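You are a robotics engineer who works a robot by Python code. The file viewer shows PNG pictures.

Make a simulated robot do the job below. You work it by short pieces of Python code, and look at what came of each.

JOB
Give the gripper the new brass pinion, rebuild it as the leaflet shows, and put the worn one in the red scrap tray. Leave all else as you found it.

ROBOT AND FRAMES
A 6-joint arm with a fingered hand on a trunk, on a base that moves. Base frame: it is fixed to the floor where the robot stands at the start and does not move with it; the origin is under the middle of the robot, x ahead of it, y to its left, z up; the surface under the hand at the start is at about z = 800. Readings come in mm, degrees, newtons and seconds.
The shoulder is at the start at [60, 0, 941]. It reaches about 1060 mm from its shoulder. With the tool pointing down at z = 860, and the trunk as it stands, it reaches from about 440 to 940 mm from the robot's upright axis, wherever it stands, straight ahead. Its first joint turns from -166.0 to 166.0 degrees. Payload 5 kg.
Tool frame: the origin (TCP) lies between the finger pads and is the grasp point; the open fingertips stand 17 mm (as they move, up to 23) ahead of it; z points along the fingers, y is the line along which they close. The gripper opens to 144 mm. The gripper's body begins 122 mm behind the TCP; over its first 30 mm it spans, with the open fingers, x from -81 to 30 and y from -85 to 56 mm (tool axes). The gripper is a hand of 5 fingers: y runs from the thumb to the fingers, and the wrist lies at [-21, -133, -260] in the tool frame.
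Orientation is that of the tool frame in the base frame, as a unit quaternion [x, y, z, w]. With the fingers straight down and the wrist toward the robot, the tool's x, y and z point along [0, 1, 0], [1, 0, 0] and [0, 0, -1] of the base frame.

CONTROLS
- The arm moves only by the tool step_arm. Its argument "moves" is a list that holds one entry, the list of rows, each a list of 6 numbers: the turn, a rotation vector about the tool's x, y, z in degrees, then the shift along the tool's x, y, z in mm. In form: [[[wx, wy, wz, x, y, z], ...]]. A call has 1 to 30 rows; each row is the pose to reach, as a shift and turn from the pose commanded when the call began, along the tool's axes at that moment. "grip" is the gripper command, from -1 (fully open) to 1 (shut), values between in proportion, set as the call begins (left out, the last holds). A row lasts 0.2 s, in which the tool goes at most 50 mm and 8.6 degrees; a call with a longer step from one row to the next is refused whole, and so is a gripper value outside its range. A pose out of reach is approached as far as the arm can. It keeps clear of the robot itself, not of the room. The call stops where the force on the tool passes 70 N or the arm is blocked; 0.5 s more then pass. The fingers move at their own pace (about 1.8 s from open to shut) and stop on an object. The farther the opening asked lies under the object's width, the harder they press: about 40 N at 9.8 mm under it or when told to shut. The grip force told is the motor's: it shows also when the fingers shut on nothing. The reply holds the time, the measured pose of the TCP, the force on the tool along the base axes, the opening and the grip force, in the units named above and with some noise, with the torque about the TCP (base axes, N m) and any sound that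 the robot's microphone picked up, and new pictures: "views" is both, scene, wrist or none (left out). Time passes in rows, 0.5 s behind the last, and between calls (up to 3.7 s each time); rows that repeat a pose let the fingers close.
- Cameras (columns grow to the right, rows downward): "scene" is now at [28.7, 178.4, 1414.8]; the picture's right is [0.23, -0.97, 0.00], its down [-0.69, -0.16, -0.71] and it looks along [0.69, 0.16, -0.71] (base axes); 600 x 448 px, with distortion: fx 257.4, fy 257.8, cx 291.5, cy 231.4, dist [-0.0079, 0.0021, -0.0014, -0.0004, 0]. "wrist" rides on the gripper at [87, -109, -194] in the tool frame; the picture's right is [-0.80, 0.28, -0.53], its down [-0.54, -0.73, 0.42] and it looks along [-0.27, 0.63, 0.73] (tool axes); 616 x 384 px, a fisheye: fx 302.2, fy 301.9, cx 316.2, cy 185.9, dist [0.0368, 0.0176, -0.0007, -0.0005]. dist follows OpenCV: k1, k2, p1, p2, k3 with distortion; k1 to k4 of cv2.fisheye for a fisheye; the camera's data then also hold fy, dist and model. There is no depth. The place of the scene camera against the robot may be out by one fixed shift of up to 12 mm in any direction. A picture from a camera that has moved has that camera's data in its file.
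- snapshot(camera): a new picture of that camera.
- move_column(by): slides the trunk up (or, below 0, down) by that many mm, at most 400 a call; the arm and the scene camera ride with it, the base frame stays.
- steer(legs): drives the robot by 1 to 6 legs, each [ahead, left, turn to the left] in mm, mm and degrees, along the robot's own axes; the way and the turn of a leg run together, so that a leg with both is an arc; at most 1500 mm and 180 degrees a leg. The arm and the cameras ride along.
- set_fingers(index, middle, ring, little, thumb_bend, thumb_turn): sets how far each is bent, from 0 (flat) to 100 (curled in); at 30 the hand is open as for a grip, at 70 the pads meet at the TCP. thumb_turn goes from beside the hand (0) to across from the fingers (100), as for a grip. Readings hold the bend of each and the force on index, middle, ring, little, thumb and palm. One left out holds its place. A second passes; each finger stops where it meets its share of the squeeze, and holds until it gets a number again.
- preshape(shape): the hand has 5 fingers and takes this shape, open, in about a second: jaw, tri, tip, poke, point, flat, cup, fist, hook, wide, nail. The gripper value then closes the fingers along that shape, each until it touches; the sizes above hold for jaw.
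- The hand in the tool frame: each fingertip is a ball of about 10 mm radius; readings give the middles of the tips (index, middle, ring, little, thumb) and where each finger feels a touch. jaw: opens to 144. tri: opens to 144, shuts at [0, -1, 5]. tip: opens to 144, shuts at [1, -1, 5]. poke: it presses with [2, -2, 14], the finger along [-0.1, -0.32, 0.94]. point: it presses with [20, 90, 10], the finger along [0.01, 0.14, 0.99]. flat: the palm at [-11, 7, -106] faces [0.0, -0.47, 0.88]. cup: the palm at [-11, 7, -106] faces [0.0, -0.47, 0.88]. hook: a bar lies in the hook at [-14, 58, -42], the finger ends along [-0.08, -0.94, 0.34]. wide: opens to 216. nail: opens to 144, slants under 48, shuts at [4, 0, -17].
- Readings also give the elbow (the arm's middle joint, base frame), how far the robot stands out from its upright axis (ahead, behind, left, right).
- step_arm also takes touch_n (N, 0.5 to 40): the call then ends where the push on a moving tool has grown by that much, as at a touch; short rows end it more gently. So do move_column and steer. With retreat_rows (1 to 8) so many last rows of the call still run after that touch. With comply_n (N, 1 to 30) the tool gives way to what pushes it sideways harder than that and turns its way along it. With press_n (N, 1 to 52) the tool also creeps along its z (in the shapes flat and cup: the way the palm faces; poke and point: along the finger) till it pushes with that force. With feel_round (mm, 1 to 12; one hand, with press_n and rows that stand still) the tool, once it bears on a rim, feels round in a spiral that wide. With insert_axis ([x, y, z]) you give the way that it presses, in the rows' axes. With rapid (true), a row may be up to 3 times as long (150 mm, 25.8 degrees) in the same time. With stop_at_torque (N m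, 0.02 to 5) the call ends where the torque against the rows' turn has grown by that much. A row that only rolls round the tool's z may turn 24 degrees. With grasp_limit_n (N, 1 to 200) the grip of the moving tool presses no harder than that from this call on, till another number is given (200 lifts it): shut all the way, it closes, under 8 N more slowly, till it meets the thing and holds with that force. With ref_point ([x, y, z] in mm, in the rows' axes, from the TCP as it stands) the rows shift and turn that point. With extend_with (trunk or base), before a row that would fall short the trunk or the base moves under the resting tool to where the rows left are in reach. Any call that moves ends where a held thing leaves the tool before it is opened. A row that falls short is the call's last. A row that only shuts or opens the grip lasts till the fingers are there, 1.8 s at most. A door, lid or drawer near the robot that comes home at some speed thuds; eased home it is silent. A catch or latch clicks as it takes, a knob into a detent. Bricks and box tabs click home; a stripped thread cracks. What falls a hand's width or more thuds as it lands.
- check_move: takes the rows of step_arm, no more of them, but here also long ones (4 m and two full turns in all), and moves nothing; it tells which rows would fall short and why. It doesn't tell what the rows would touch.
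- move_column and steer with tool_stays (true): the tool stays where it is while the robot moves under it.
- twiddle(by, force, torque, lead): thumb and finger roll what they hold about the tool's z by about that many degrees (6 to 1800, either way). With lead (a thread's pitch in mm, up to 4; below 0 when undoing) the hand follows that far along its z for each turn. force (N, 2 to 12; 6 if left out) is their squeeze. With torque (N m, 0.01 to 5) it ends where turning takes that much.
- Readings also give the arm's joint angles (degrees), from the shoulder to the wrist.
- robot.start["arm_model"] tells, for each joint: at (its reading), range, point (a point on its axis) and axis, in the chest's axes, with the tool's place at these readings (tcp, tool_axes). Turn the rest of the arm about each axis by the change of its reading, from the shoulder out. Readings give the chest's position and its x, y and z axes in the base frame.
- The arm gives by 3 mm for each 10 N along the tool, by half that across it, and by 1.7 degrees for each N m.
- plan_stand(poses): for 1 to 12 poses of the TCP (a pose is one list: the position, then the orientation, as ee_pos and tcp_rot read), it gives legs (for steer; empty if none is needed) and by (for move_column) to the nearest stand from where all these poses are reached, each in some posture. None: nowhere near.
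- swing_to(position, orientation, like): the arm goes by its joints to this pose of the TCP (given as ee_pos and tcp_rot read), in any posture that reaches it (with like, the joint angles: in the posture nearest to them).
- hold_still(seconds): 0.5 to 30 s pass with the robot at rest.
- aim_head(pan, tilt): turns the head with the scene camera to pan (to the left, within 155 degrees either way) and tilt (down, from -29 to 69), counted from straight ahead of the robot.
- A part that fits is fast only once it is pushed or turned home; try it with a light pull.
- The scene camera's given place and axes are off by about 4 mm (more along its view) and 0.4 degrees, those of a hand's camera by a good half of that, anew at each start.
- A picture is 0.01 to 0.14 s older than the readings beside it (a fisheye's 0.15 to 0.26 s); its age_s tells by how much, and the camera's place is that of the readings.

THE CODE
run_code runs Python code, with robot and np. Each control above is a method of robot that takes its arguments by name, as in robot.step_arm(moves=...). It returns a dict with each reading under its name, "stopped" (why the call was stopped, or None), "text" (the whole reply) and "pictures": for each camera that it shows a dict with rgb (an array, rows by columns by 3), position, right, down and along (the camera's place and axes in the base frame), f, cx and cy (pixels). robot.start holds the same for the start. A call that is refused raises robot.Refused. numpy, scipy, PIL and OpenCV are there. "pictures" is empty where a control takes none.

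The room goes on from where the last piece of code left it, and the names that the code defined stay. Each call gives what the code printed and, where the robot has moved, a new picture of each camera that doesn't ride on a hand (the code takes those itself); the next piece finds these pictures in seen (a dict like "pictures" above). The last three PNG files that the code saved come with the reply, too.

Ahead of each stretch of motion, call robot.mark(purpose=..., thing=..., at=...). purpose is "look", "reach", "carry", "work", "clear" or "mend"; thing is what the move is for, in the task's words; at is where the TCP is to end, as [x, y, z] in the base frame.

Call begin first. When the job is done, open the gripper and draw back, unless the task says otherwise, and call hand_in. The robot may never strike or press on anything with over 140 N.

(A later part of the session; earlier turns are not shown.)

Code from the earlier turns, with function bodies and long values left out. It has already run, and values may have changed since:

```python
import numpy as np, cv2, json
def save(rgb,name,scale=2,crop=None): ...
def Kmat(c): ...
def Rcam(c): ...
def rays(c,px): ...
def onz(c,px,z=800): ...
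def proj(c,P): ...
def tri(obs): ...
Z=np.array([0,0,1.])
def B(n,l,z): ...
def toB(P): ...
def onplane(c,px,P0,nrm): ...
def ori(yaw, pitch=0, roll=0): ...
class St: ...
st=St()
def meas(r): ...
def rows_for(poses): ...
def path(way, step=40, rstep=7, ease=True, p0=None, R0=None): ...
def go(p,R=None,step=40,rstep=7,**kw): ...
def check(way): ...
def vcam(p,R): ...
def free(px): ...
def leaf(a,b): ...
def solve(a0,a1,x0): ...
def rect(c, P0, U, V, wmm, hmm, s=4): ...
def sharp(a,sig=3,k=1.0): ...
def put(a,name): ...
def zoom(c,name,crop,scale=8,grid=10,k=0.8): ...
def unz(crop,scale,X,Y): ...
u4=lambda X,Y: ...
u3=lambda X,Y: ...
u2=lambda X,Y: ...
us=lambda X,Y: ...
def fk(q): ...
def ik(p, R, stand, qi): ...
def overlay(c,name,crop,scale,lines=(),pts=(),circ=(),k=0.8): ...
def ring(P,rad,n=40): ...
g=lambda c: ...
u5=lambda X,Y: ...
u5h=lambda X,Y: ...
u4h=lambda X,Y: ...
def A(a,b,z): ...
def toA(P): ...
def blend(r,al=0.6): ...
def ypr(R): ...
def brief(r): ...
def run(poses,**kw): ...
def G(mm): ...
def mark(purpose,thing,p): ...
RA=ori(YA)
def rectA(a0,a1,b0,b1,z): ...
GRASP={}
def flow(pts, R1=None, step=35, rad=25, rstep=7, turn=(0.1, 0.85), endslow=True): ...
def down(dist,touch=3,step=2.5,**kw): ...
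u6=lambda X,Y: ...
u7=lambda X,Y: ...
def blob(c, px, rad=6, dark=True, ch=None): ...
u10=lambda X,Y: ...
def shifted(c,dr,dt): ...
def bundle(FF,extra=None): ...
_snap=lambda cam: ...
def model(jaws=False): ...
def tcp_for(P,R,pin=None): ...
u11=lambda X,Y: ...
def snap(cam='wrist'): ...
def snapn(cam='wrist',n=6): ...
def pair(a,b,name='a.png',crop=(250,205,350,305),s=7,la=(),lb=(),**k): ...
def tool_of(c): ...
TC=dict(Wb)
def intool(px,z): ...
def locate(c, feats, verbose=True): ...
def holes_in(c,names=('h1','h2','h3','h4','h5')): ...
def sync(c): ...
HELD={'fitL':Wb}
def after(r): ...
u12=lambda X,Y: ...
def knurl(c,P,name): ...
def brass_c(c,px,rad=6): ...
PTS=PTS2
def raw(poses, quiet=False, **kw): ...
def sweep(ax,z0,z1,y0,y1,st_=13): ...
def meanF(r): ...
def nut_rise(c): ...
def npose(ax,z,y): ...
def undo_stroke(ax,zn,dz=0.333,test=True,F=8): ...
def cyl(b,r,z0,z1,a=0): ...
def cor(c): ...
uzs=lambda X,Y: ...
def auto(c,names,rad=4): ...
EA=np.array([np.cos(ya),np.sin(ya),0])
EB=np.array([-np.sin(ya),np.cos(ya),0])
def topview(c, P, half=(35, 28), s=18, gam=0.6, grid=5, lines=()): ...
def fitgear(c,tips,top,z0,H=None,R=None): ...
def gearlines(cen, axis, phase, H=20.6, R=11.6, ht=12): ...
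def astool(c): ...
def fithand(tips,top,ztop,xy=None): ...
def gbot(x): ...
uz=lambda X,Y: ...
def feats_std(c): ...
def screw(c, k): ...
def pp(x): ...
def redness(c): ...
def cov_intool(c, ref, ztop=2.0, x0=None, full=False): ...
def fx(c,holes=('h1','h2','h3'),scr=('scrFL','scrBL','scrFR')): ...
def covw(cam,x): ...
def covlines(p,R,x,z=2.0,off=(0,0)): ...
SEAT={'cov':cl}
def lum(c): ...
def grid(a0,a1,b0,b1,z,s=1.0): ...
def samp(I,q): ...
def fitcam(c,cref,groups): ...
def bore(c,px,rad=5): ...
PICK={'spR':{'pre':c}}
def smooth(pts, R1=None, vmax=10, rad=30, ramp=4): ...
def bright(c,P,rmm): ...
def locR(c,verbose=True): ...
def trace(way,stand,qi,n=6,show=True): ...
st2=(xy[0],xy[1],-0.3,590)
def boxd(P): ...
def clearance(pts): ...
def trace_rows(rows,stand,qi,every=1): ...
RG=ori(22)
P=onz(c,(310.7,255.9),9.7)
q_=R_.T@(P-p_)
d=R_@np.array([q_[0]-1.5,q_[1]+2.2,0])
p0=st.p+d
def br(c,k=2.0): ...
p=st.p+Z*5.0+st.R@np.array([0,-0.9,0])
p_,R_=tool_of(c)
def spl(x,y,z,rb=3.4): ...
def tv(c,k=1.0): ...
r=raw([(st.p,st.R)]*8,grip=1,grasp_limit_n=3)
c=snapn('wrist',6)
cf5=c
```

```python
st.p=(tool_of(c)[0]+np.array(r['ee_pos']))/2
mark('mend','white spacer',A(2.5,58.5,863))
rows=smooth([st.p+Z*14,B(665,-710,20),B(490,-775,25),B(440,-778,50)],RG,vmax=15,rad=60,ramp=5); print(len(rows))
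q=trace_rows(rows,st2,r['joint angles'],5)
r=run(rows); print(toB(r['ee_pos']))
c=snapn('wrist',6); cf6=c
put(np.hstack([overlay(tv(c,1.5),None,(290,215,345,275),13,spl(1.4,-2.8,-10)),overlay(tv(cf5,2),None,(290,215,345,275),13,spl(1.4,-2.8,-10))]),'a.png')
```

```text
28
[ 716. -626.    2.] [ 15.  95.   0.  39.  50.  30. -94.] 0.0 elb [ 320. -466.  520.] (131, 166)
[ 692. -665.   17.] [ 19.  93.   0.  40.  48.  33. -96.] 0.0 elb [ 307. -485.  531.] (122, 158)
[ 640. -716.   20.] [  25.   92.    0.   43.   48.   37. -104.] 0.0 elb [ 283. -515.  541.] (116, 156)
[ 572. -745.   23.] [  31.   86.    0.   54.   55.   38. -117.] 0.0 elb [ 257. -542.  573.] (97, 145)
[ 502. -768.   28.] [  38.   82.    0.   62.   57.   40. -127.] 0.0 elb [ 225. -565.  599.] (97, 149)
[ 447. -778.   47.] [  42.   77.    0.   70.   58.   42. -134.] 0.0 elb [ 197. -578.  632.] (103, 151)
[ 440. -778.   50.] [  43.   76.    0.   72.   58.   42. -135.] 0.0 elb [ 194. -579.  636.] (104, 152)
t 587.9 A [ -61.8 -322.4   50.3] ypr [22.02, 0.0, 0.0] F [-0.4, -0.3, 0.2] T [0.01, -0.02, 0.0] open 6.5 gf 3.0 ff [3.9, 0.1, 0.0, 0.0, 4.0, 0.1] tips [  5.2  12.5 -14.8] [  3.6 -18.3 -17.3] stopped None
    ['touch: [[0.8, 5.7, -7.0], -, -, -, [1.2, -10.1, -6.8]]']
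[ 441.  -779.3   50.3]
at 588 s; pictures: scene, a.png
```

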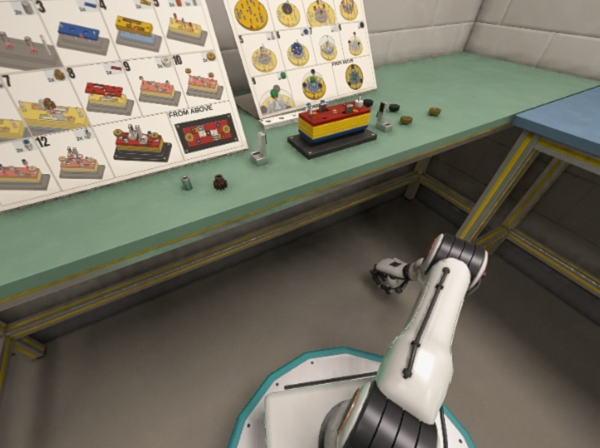

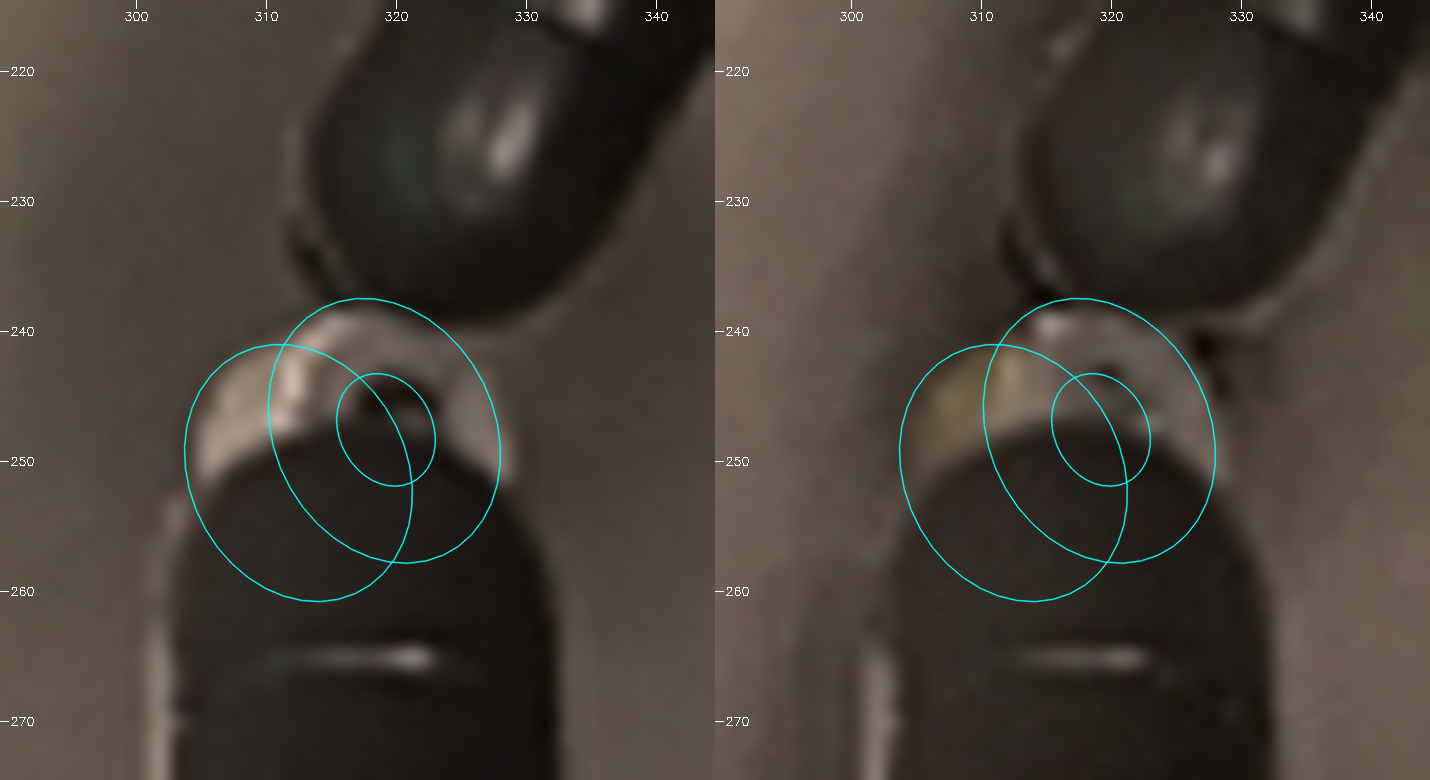

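```python
rows=smooth([B(320,-775,200),B(240,-690,565)],RA,vmax=24,rad=100,ramp=5); print(len(rows))
q=trace_rows(rows,st2,r['joint angles'],5)
r=run(rows); print(toB(r['ee_pos']))
c=snapn('wrist',4); cf7=c
if not r['stopped'] and toB(r['ee_pos'])[0]<255:
    r=after(robot.move_column(by=350)); print(toB(r['ee_pos']),r['chest position'])
    c=snapn('wrist',4)
put(np.hstack([overlay(tv(x,k),None,(290,215,345,275),10,spl(1.4,-2.8,-10)) for x,k in ((c,1.2),(cf7,1.3),(cf6,1.5))]),'a.png')
```

```text
29
[ 438. -779.   53.] [  43.   76.    0.   72.   58.   42. -135.] 0.0 elb [ 193. -579.  639.] (104, 151)
[ 388. -777.  115.] [  47.   65.    0.   84.   56.   44. -139.] 0.0 elb [ 163. -575.  706.] (114, 152)
[ 325. -768.  215.] [  53.   49.    0.   97.   49.   48. -138.] 0.0 elb [ 118. -543.  794.] (155, 173)
[ 292. -745.  327.] [  56.   32.    0.  107.   39.   55. -132.] 0.0 elb [  88. -478.  869.] (192, 183)
[ 267. -719.  440.] [  58.   17.    0.  111.   29.   65. -125.] 0.0 elb [  63. -400.  918.] (227, 179)
[ 245. -695.  542.] [  60.    5.    0.  109.   19.   77. -121.] 0.0 elb [  47. -335.  939.] (249, 192)
[ 240. -690.  565.] [  61.    3.    0.  108.   17.   80. -120.] 0.0 elb [  45. -323.  941.] (252, 198)
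t 594.1 A [-263.2 -229.8  566.7] ypr [20.78, 0.29, -0.22] F [0.2, -0.8, 0.1] T [0.01, 0.03, 0.0] open 5.8 gf 2.9 ff [3.6, 0.0, 0.1, 0.0, 3.6, 0.1] tips [  3.5  12.9 -14.6] [  2.9 -16.9 -16.9] stopped None
    ['touch: [[-0.3, 6.3, -6.0], -, -, -, [0.0, -10.3, -6.8]]']
[ 238.2 -690.   566.7]
t 599.0 A [-263.7 -230.6  915.7] ypr [20.78, 0.32, -0.06] F [-0.1, 0.2, 0.4] T [0.02, 0.0, 0.01] open 5.5 gf 3.3 ff [3.6, 0.0, 0.0, 0.1, 3.7, 0.0] tips [  5.2  12.2 -15.2] [  3.4 -18.2 -17.2] stopped None
    ['touch: [[1.0, 6.2, -6.8], -, -, -, [-0.6, -9.5, -7.2]]']
[ 237.7 -690.7  915.7] [62.5, -233.4, 939.8]
at 599 s; pictures: scene, a.png
```

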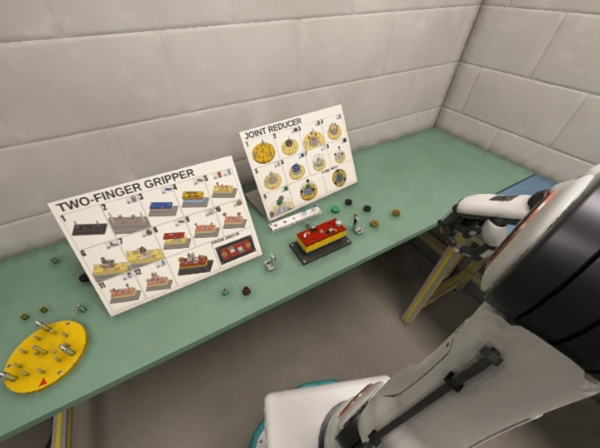

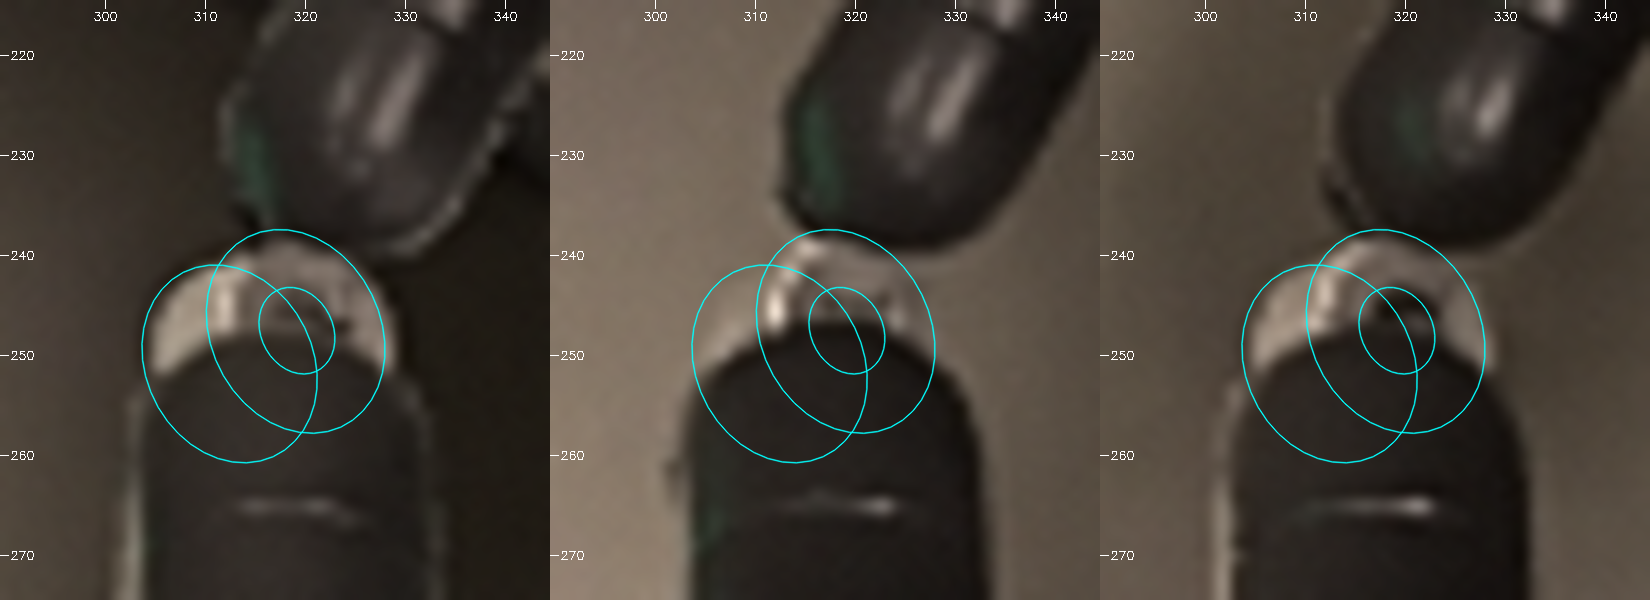

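```python
STAND=(st2[0],st2[1],-0.3,940)
st.p=(tool_of(c)[0]+np.array(r['ee_pos']))/2
PstL=A(-0.2,59.8,883); tg=PstL-RA@np.array([0.7,-2.7,0])
mark('carry','white spacer',np.r_[tg[:2],863])
rows=smooth([A(-60,-60,912),np.r_[tg[:2],903]-EB*10,np.r_[tg[:2],887]],RA,vmax=22,rad=60,ramp=5); print(len(rows))
r=run(rows)
c=snapn('wrist',10); cl=locate(c,holes_in(c,('h1','h2','h3'))+[screw(c,k) for k in ('scrFL','scrBL')])
p_,R_=tool_of(cl)
a1=overlay(cl,None,(150,60,380,320),3,[ring(PstL,3),ring(A(-0.2,59.8,863.5),3),rectA(-27,27,-70.5,70.5,863.5)],pts=[PTS[k] for k in ('h1','h2','h3','scrFL','scrBL','bufL','lfBR')])
a2=overlay(tv(c),None,(285,220,345,280),13,spl(0.7,-2.7,-10))
put(np.hstack([a1,a2]),'a.png')
```

```text
24
t 604.5 A [  2.8  60.3 887.3] ypr [20.62, -0.16, 0.03] F [0.2, -0.8, -0.2] T [0.0, 0.04, 0.03] open 5.5 gf 2.5 ff [3.7, 0.0, 0.1, 0.1, 3.6, 0.0] tips [  5.2  12.2 -15.2] [  3.4 -18.2 -17.2] stopped None
    ['touch: [[1.0, 5.7, -6.3], -, -, -, [0.4, -10.4, -7.8]]']
locate [-0.04, 0.11, -0.09, 0.44, 0.3, 0.86] res [[-0.5, 0.5], [-0.0, 0.4], [1.2, -3.6], [0.2, -0.6], [-0.2, 0.5]] tcp moves [ 0.9 -1.  -0.3] tcp A [  3.5  60.8 888.3]
at 605 s; pictures: scene, a.png
```

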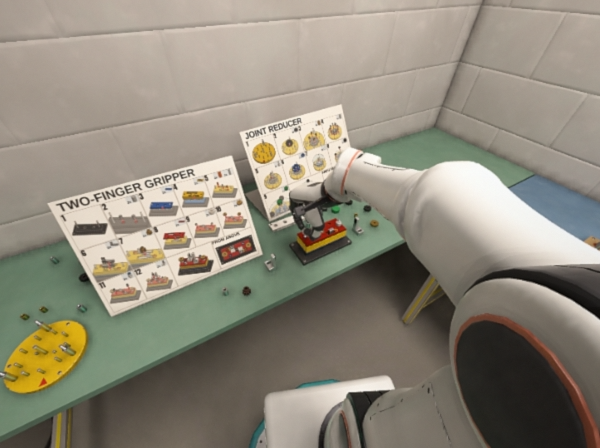

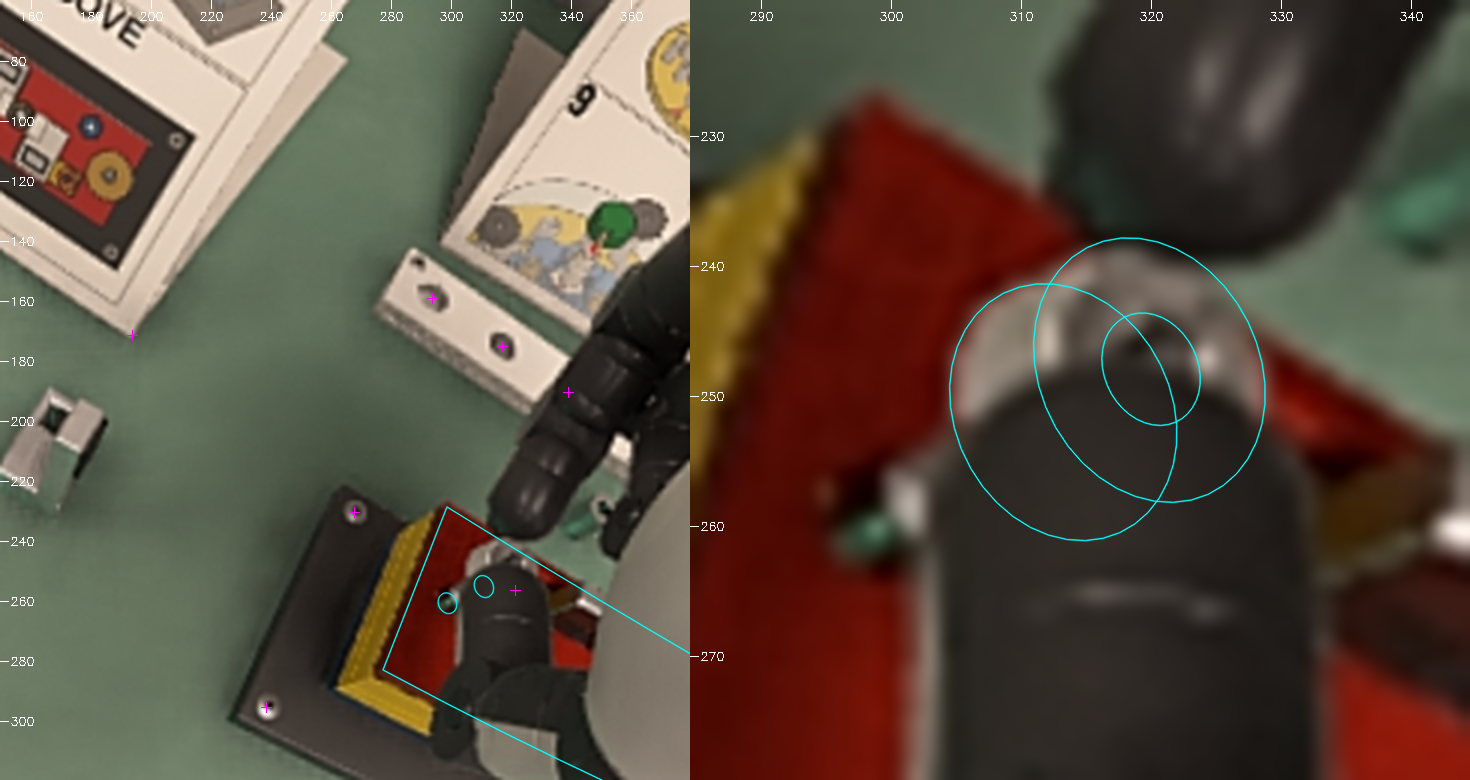

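```python
def locL(c,verbose=True):
    F=holes_in(c,('h1','h2'))+[screw(c,k) for k in ('scrFL','scrBL')]
    return locate(c,F,verbose)
cl=locL(c); ref=locL(GRASP['spL']['pre']); hl_=locL(HELD['spL'])
SP=np.array([0.6,-2.7,-0.5]); p_,R_=tool_of(cl); print('spacer',toA(p_+R_@SP),ypr(R_))
L_=[ring(PstL,3),ring(A(-0.2,59.8,863.5),3),rectA(-26.5,27.5,-70.5,70.5,863.5)]
Lr=[ring(PstL,3),ring(A(-0.2,59.8,873),8),rectA(-27,27,-70.5,70.5,863.5)]
put(np.hstack([overlay(cl,None,(265,215,340,295),8,L_),overlay(ref,None,(265,210,340,290),8,Lr),overlay(hl_,None,(265,215,340,295),8,L_[:2]+Lr[2:])]),'a.png')
```

```text
locate [-0.08, 0.05, -0.04, 0.53, 0.4, 1.61] res [[-0.3, 0.1], [0.2, 0.1], [0.2, -0.5], [-0.0, 0.3]] tcp moves [ 1.1 -1.1 -1. ] tcp A [  3.7  60.6 887.6]
locate [-0.07, -0.03, 0.01, -0.31, 0.64, 0.16] res [[0.2, -0.0], [-0.1, -0.0], [0.1, -0.1], [-0.2, 0.3]] tcp moves [-0.6 -0.4 -0.7] tcp A [  3.1  58.  858.4]
locate [-0.1, 0.02, 0.04, -0.15, 0.64, 0.13] res [[0.0, -0.1], [0.2, 0.1], [0.0, -0.3], [-0.2, 0.4]] tcp moves [-0.5 -0.7 -0.5] tcp A [  2.4  58.6 883.8]
spacer [  1.   61.2 888.1] [20.8 -0.4 -0. ]
at 605 s; pictures: a.png
```

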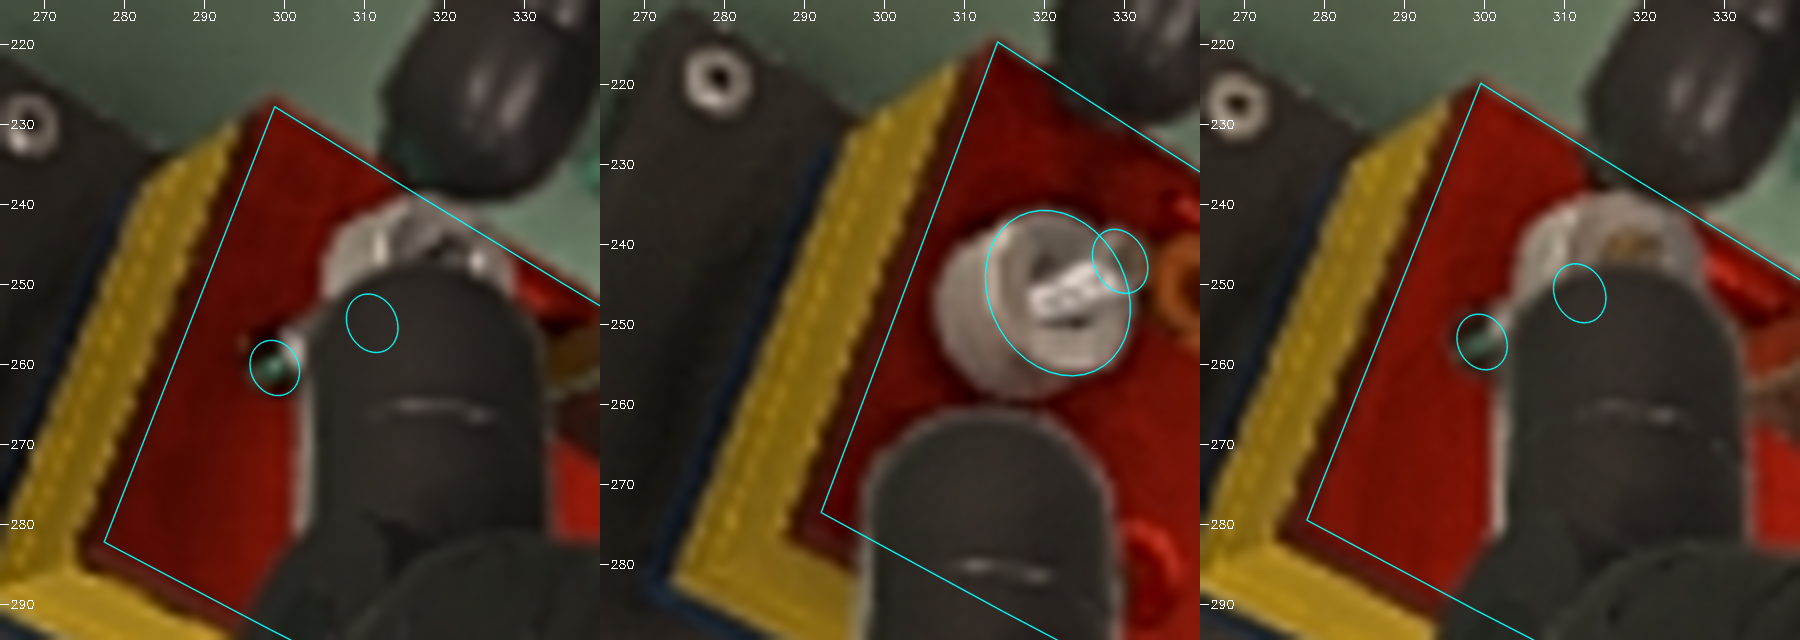

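```python
d=-EA*1.0-EB*1.2-Z*2.8
r=raw([(st.p+d*0.6,st.R),(st.p+d,st.R)])
c=snapn('wrist',10); cl=locL(c); p_,R_=tool_of(cl); print('spacer',toA(p_+R_@SP))
put(np.hstack([overlay(cl,None,(265,215,340,295),10,L_),overlay(hl_,None,(265,215,340,295),10,L_[:2]+Lr[2:])]),'a.png')
```

```text
t 605.1 A [  1.4  58.4 885.5] ypr [20.62, -0.19, -0.13] F [0.4, 0.6, -0.4] T [-0.03, -0.01, 0.03] open 5.5 gf 2.2 ff [3.7, 0.0, 0.0, 0.1, 3.6, 0.1] tips [  5.2  12.2 -15.2] [  3.4 -18.2 -17.2] stopped None
    ['touch: [[0.7, 5.4, -6.9], -, -, -, [-0.1, -9.4, -7.2]]']
locate [0.09, -0.05, 0.07, -0.7, -1.43, 1.52] res [[0.0, 0.1], [0.0, 0.1], [0.1, -0.8], [-0.2, 0.2]] tcp moves [ 1.4  1.9 -0.9] tcp A [  3.2  59.6 885.9]
spacer [  0.5  60.2 886.4]
at 605 s; pictures: scene, a.png
```

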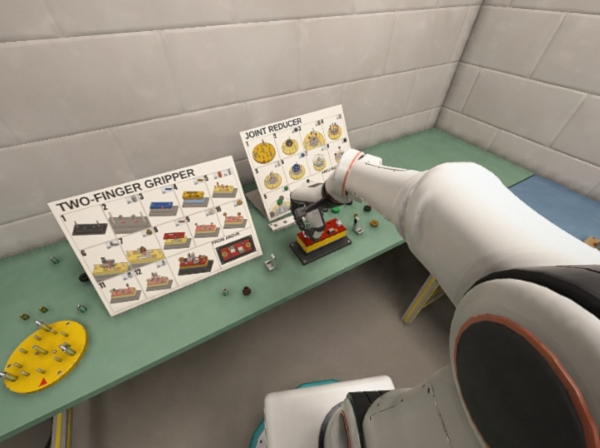

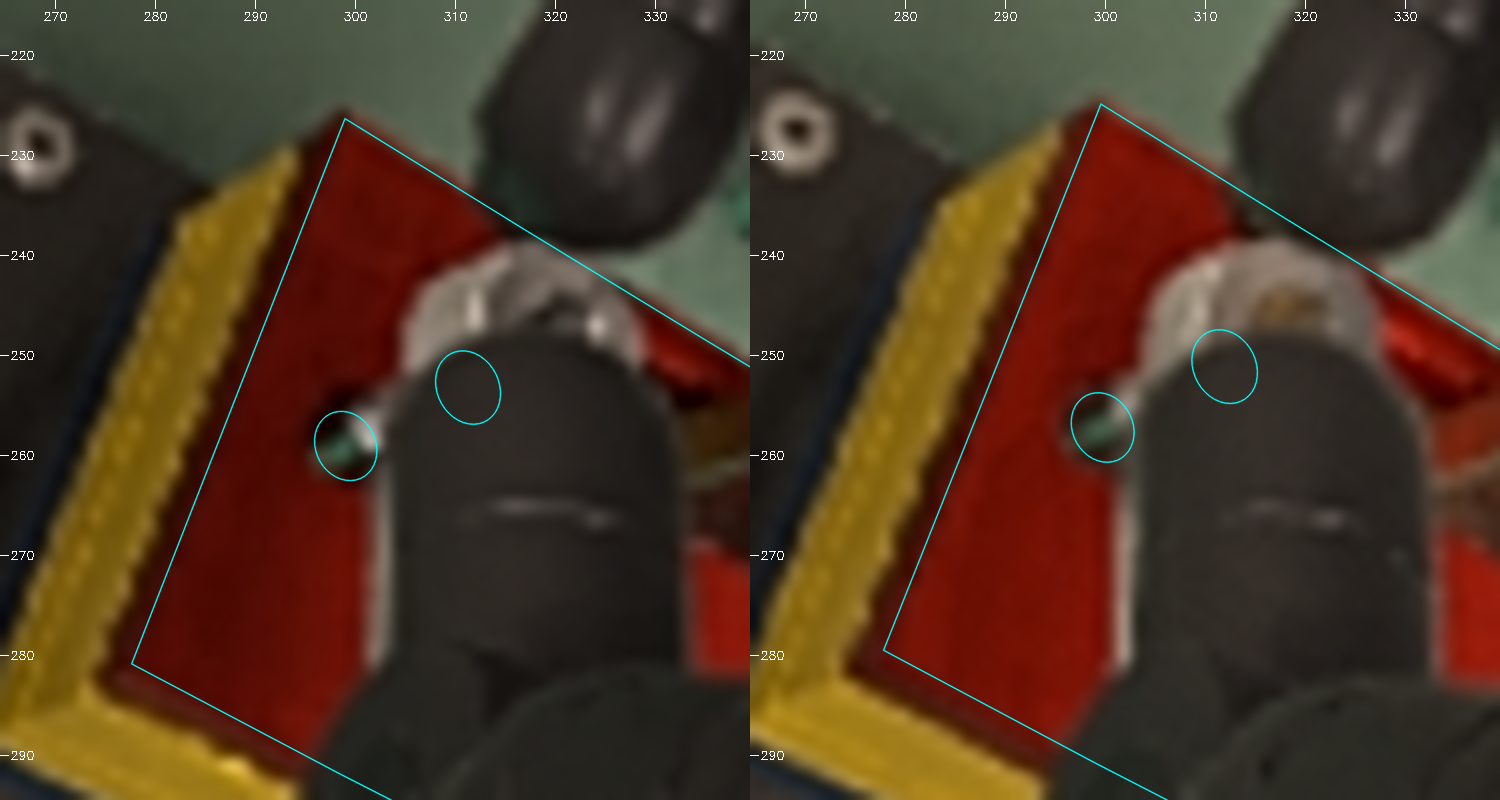

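```python
p0=st.p-EA*0.5-EB*0.2
r=raw([(p0-Z*d,st.R) for d in (0.8,1.8,2.8,3.8,4.8,6,7.5)],touch_n=2.5)
c=snapn('wrist',6); cl=locL(c); p_,R_=tool_of(cl); print('spacer',toA(p_+R_@SP))
put(np.hstack([overlay(cl,None,(285,220,345,280),12,L_[:2]),overlay(tv(c),None,(285,220,345,280),12,spl(0.6,-2.7,-10))]),'a.png')
```

```text
t 607.0 A [  0.7  57.5 880.8] ypr [20.62, -0.16, 0.03] F [1.6, 0.3, -0.8] T [-0.03, 0.01, -0.02] open 5.5 gf 2.3 ff [5.1, 0.1, 0.0, 0.1, 2.5, 0.0] tips [  5.2  12.2 -15.2] [  3.2 -17.7 -16.7] stopped stopped in row 7: the force on the tool changed by as much as was asked; the commanded pose now lies on the row's line, as far along as the tool got
    ['touch: [[1.0, 5.8, -7.6], -, -, -, [1.5, -10.4, -6.5]]', "stopped in row 7: the force on the tool changed by as much as was asked; the commanded pose now lies on the row's line, as far along as the tool got"]
locate [0.09, 0.04, -0.03, 0.54, -0.85, 1.82] res [[-0.0, 0.0], [-0.1, -0.0], [0.3, -0.5], [-0.1, 0.3]] tcp moves [ 2.3  0.4 -0.5] tcp A [  1.6  57.9 880.5]
spacer [ -1.1  58.5 881. ]
at 607 s; pictures: scene, a.png
```

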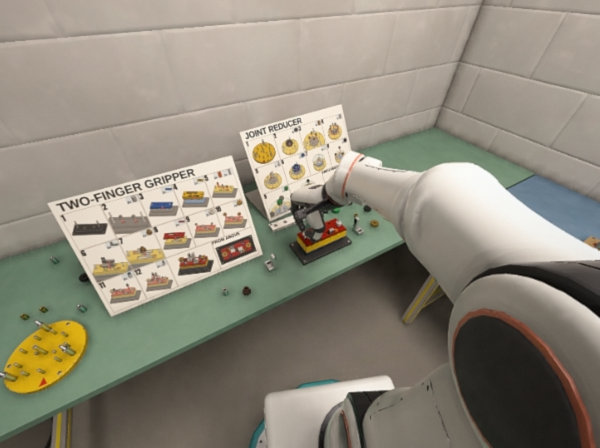

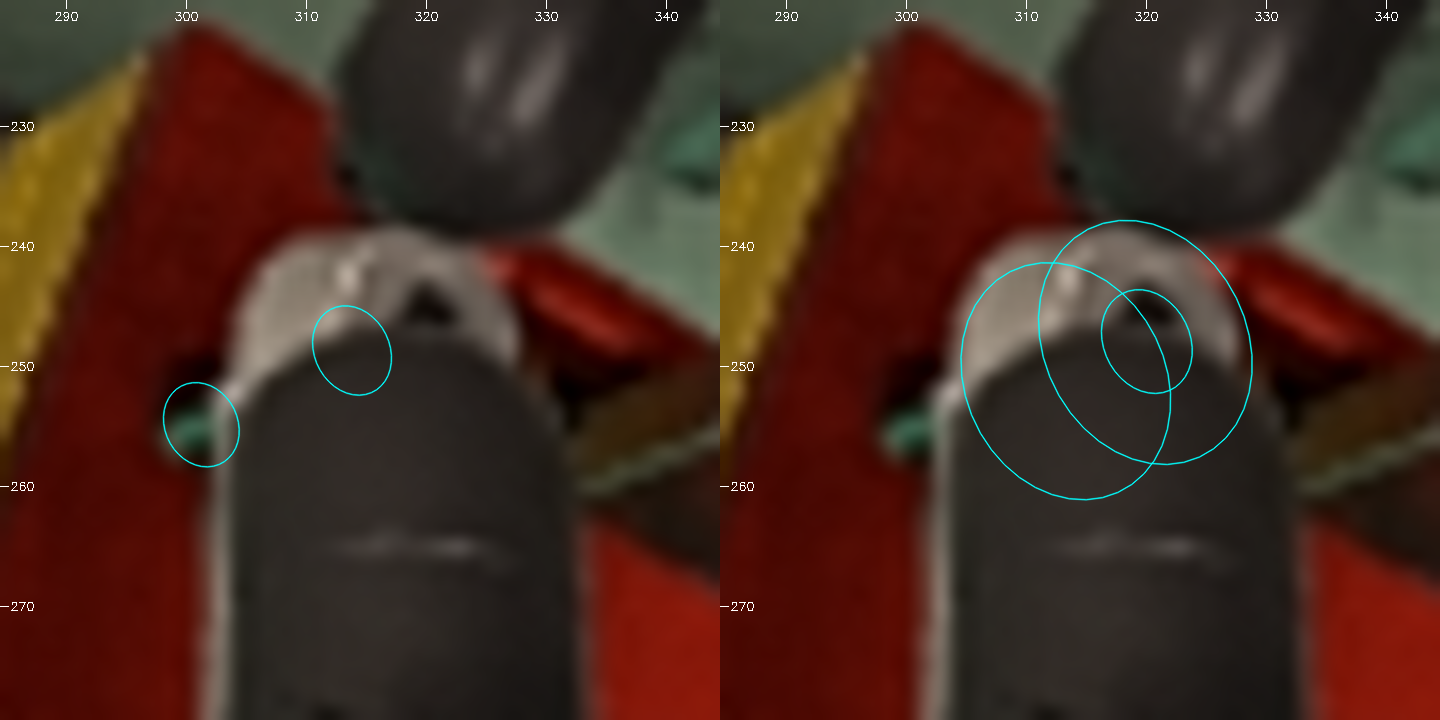

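```python
p0=st.p+EA*1.1+EB*1.3
r=raw([(p0-Z*d,st.R) for d in (0,0.5,1.5,3,5)],touch_n=3.5)
c=snapn('wrist',6); cl=locL(c); p_,R_=tool_of(cl); print('spacer',toA(p_+R_@SP))
put(np.hstack([overlay(cl,None,(285,220,345,280),12,L_[:2]),overlay(tv(c),None,(285,220,345,280),12,spl(0.6,-2.7,-10))]),'a.png')
```

```text
t 608.3 A [  1.8  59.3 875.2] ypr [20.62, -0.16, 0.03] F [0.6, -1.0, 0.2] T [0.0, 0.01, 0.02] open 5.4 gf 3.6 ff [4.4, 0.1, 0.0, 0.1, 3.4, 0.0] tips [  5.2  12.2 -15.2] [  2.3 -17.7 -16.7] stopped None
    ['touch: [[0.6, 5.6, -6.7], -, -, -, [1.1, -10.0, -7.2]]']
locate [-0.04, 0.05, -0.0, 0.41, 0.37, 0.39] res [[0.1, -0.2], [-0.1, 0.1], [0.1, -0.2], [-0.1, 0.4]] tcp moves [ 0.3 -0.8 -0.2] tcp A [  2.8  58.8 874.8]
spacer [  0.1  59.4 875.3]
at 608 s; pictures: scene, a.png
```

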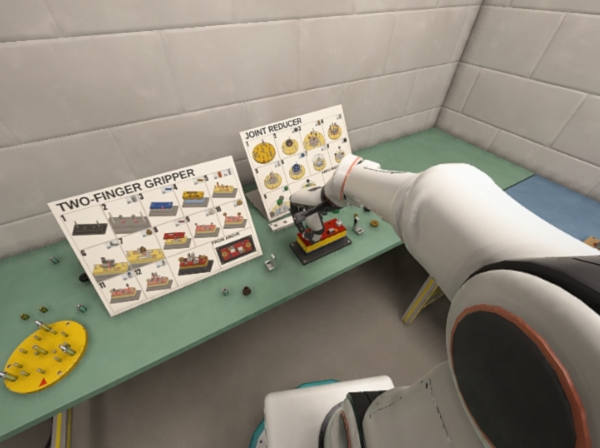

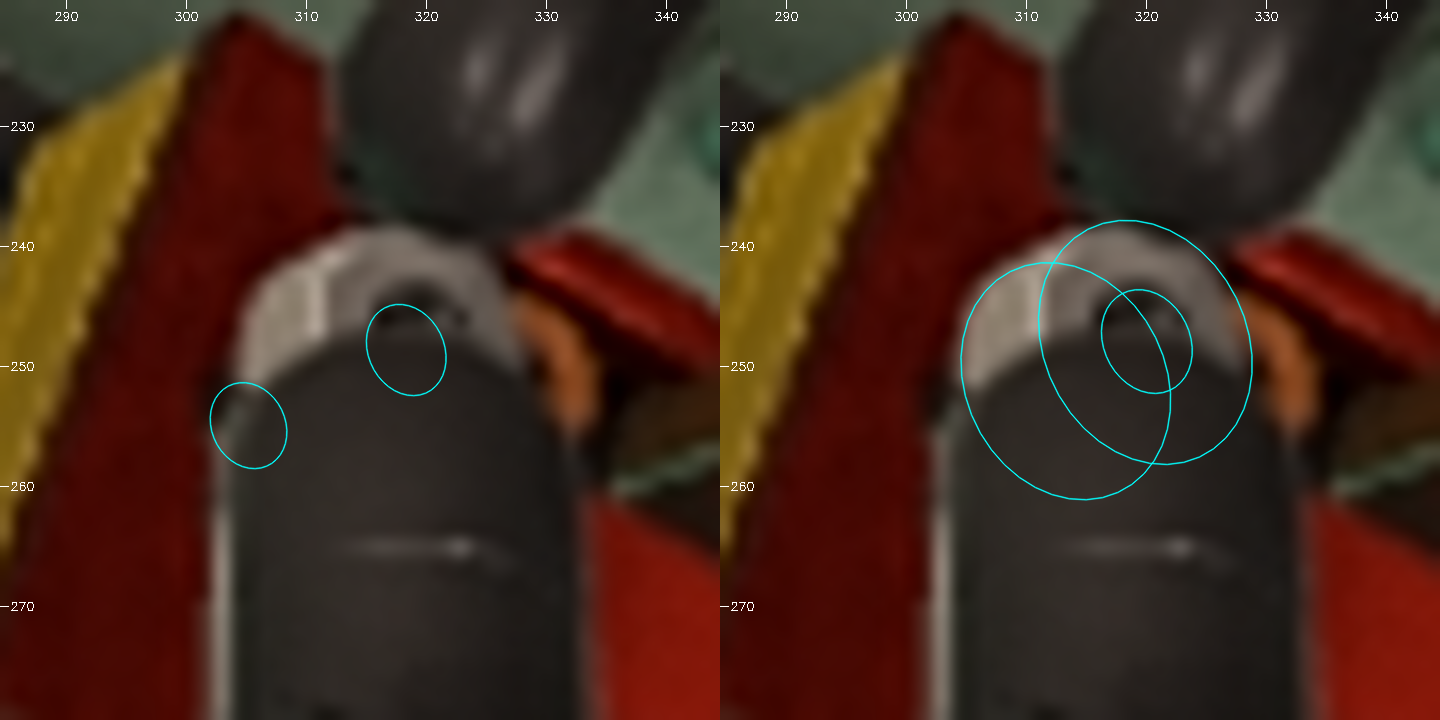

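```python
p0=st.p+EA*0.2+EB*0.3
r=raw([(p0-Z*d,st.R) for d in (2.5,5.5,8,10,11.3,12.3)],touch_n=3)
mark('clear','white spacer',A(2,59,910))
r=raw([(st.p,st.R)],grip=G(32),grasp_limit_n=200)
c=snapn('wrist',6); cl=locL(c); SEAT['spL']=cl
L2=[ring(A(-0.2,59.8,873),8),ring(A(-0.2,59.8,863.5),8),ring(PstL,3)]
pair(cl,ref,'a.png',crop=(285,215,345,275),s=13,la=L2,lb=L2)
```

```text
t 610.4 A [  1.4  58.7 864.1] ypr [20.62, -0.07, 0.09] F [0.1, -1.0, -0.5] T [-0.01, 0.01, 0.0] open 5.4 gf 3.2 ff [3.3, 0.0, 0.0, 0.0, 3.2, 0.0] tips [  4.9  11.7 -14.2] [  4.1 -17.2 -16.7] stopped stopped in row 6: the force on the tool changed by as much as was asked; the commanded pose now lies on the row's line, as far along as the tool got
    ['touch: [[0.7, 6.7, -6.4], -, -, -, [2.4, -9.6, -7.3]]', "stopped in row 6: the force on the tool changed by as much as was asked; the commanded pose now lies on the row's line, as far along as the tool got"]
t 611.9 A [  1.3  59.6 863.3] ypr [20.62, -0.16, 0.03] F [-0.3, -0.8, 0.1] T [0.02, 0.03, 0.03] open 33.0 gf 0.1 ff [0.0, 0.0, 0.0, 0.1, 0.0, 0.0] tips [  3.5  27.5 -17. ] [  2.9 -28.  -18.3] stopped None
    ['mean force: [0.17, -0.01, -0.01]']
locate [0.05, -0.02, -0.01, -0.09, -0.85, 2.3] res [[-0.3, 0.0], [0.2, 0.2], [0.3, -0.7], [-0.2, 0.2]] tcp moves [ 2.   0.9 -1.4] tcp A [  3.1  59.6 863.2]
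at 612 s; pictures: scene, a.png
```

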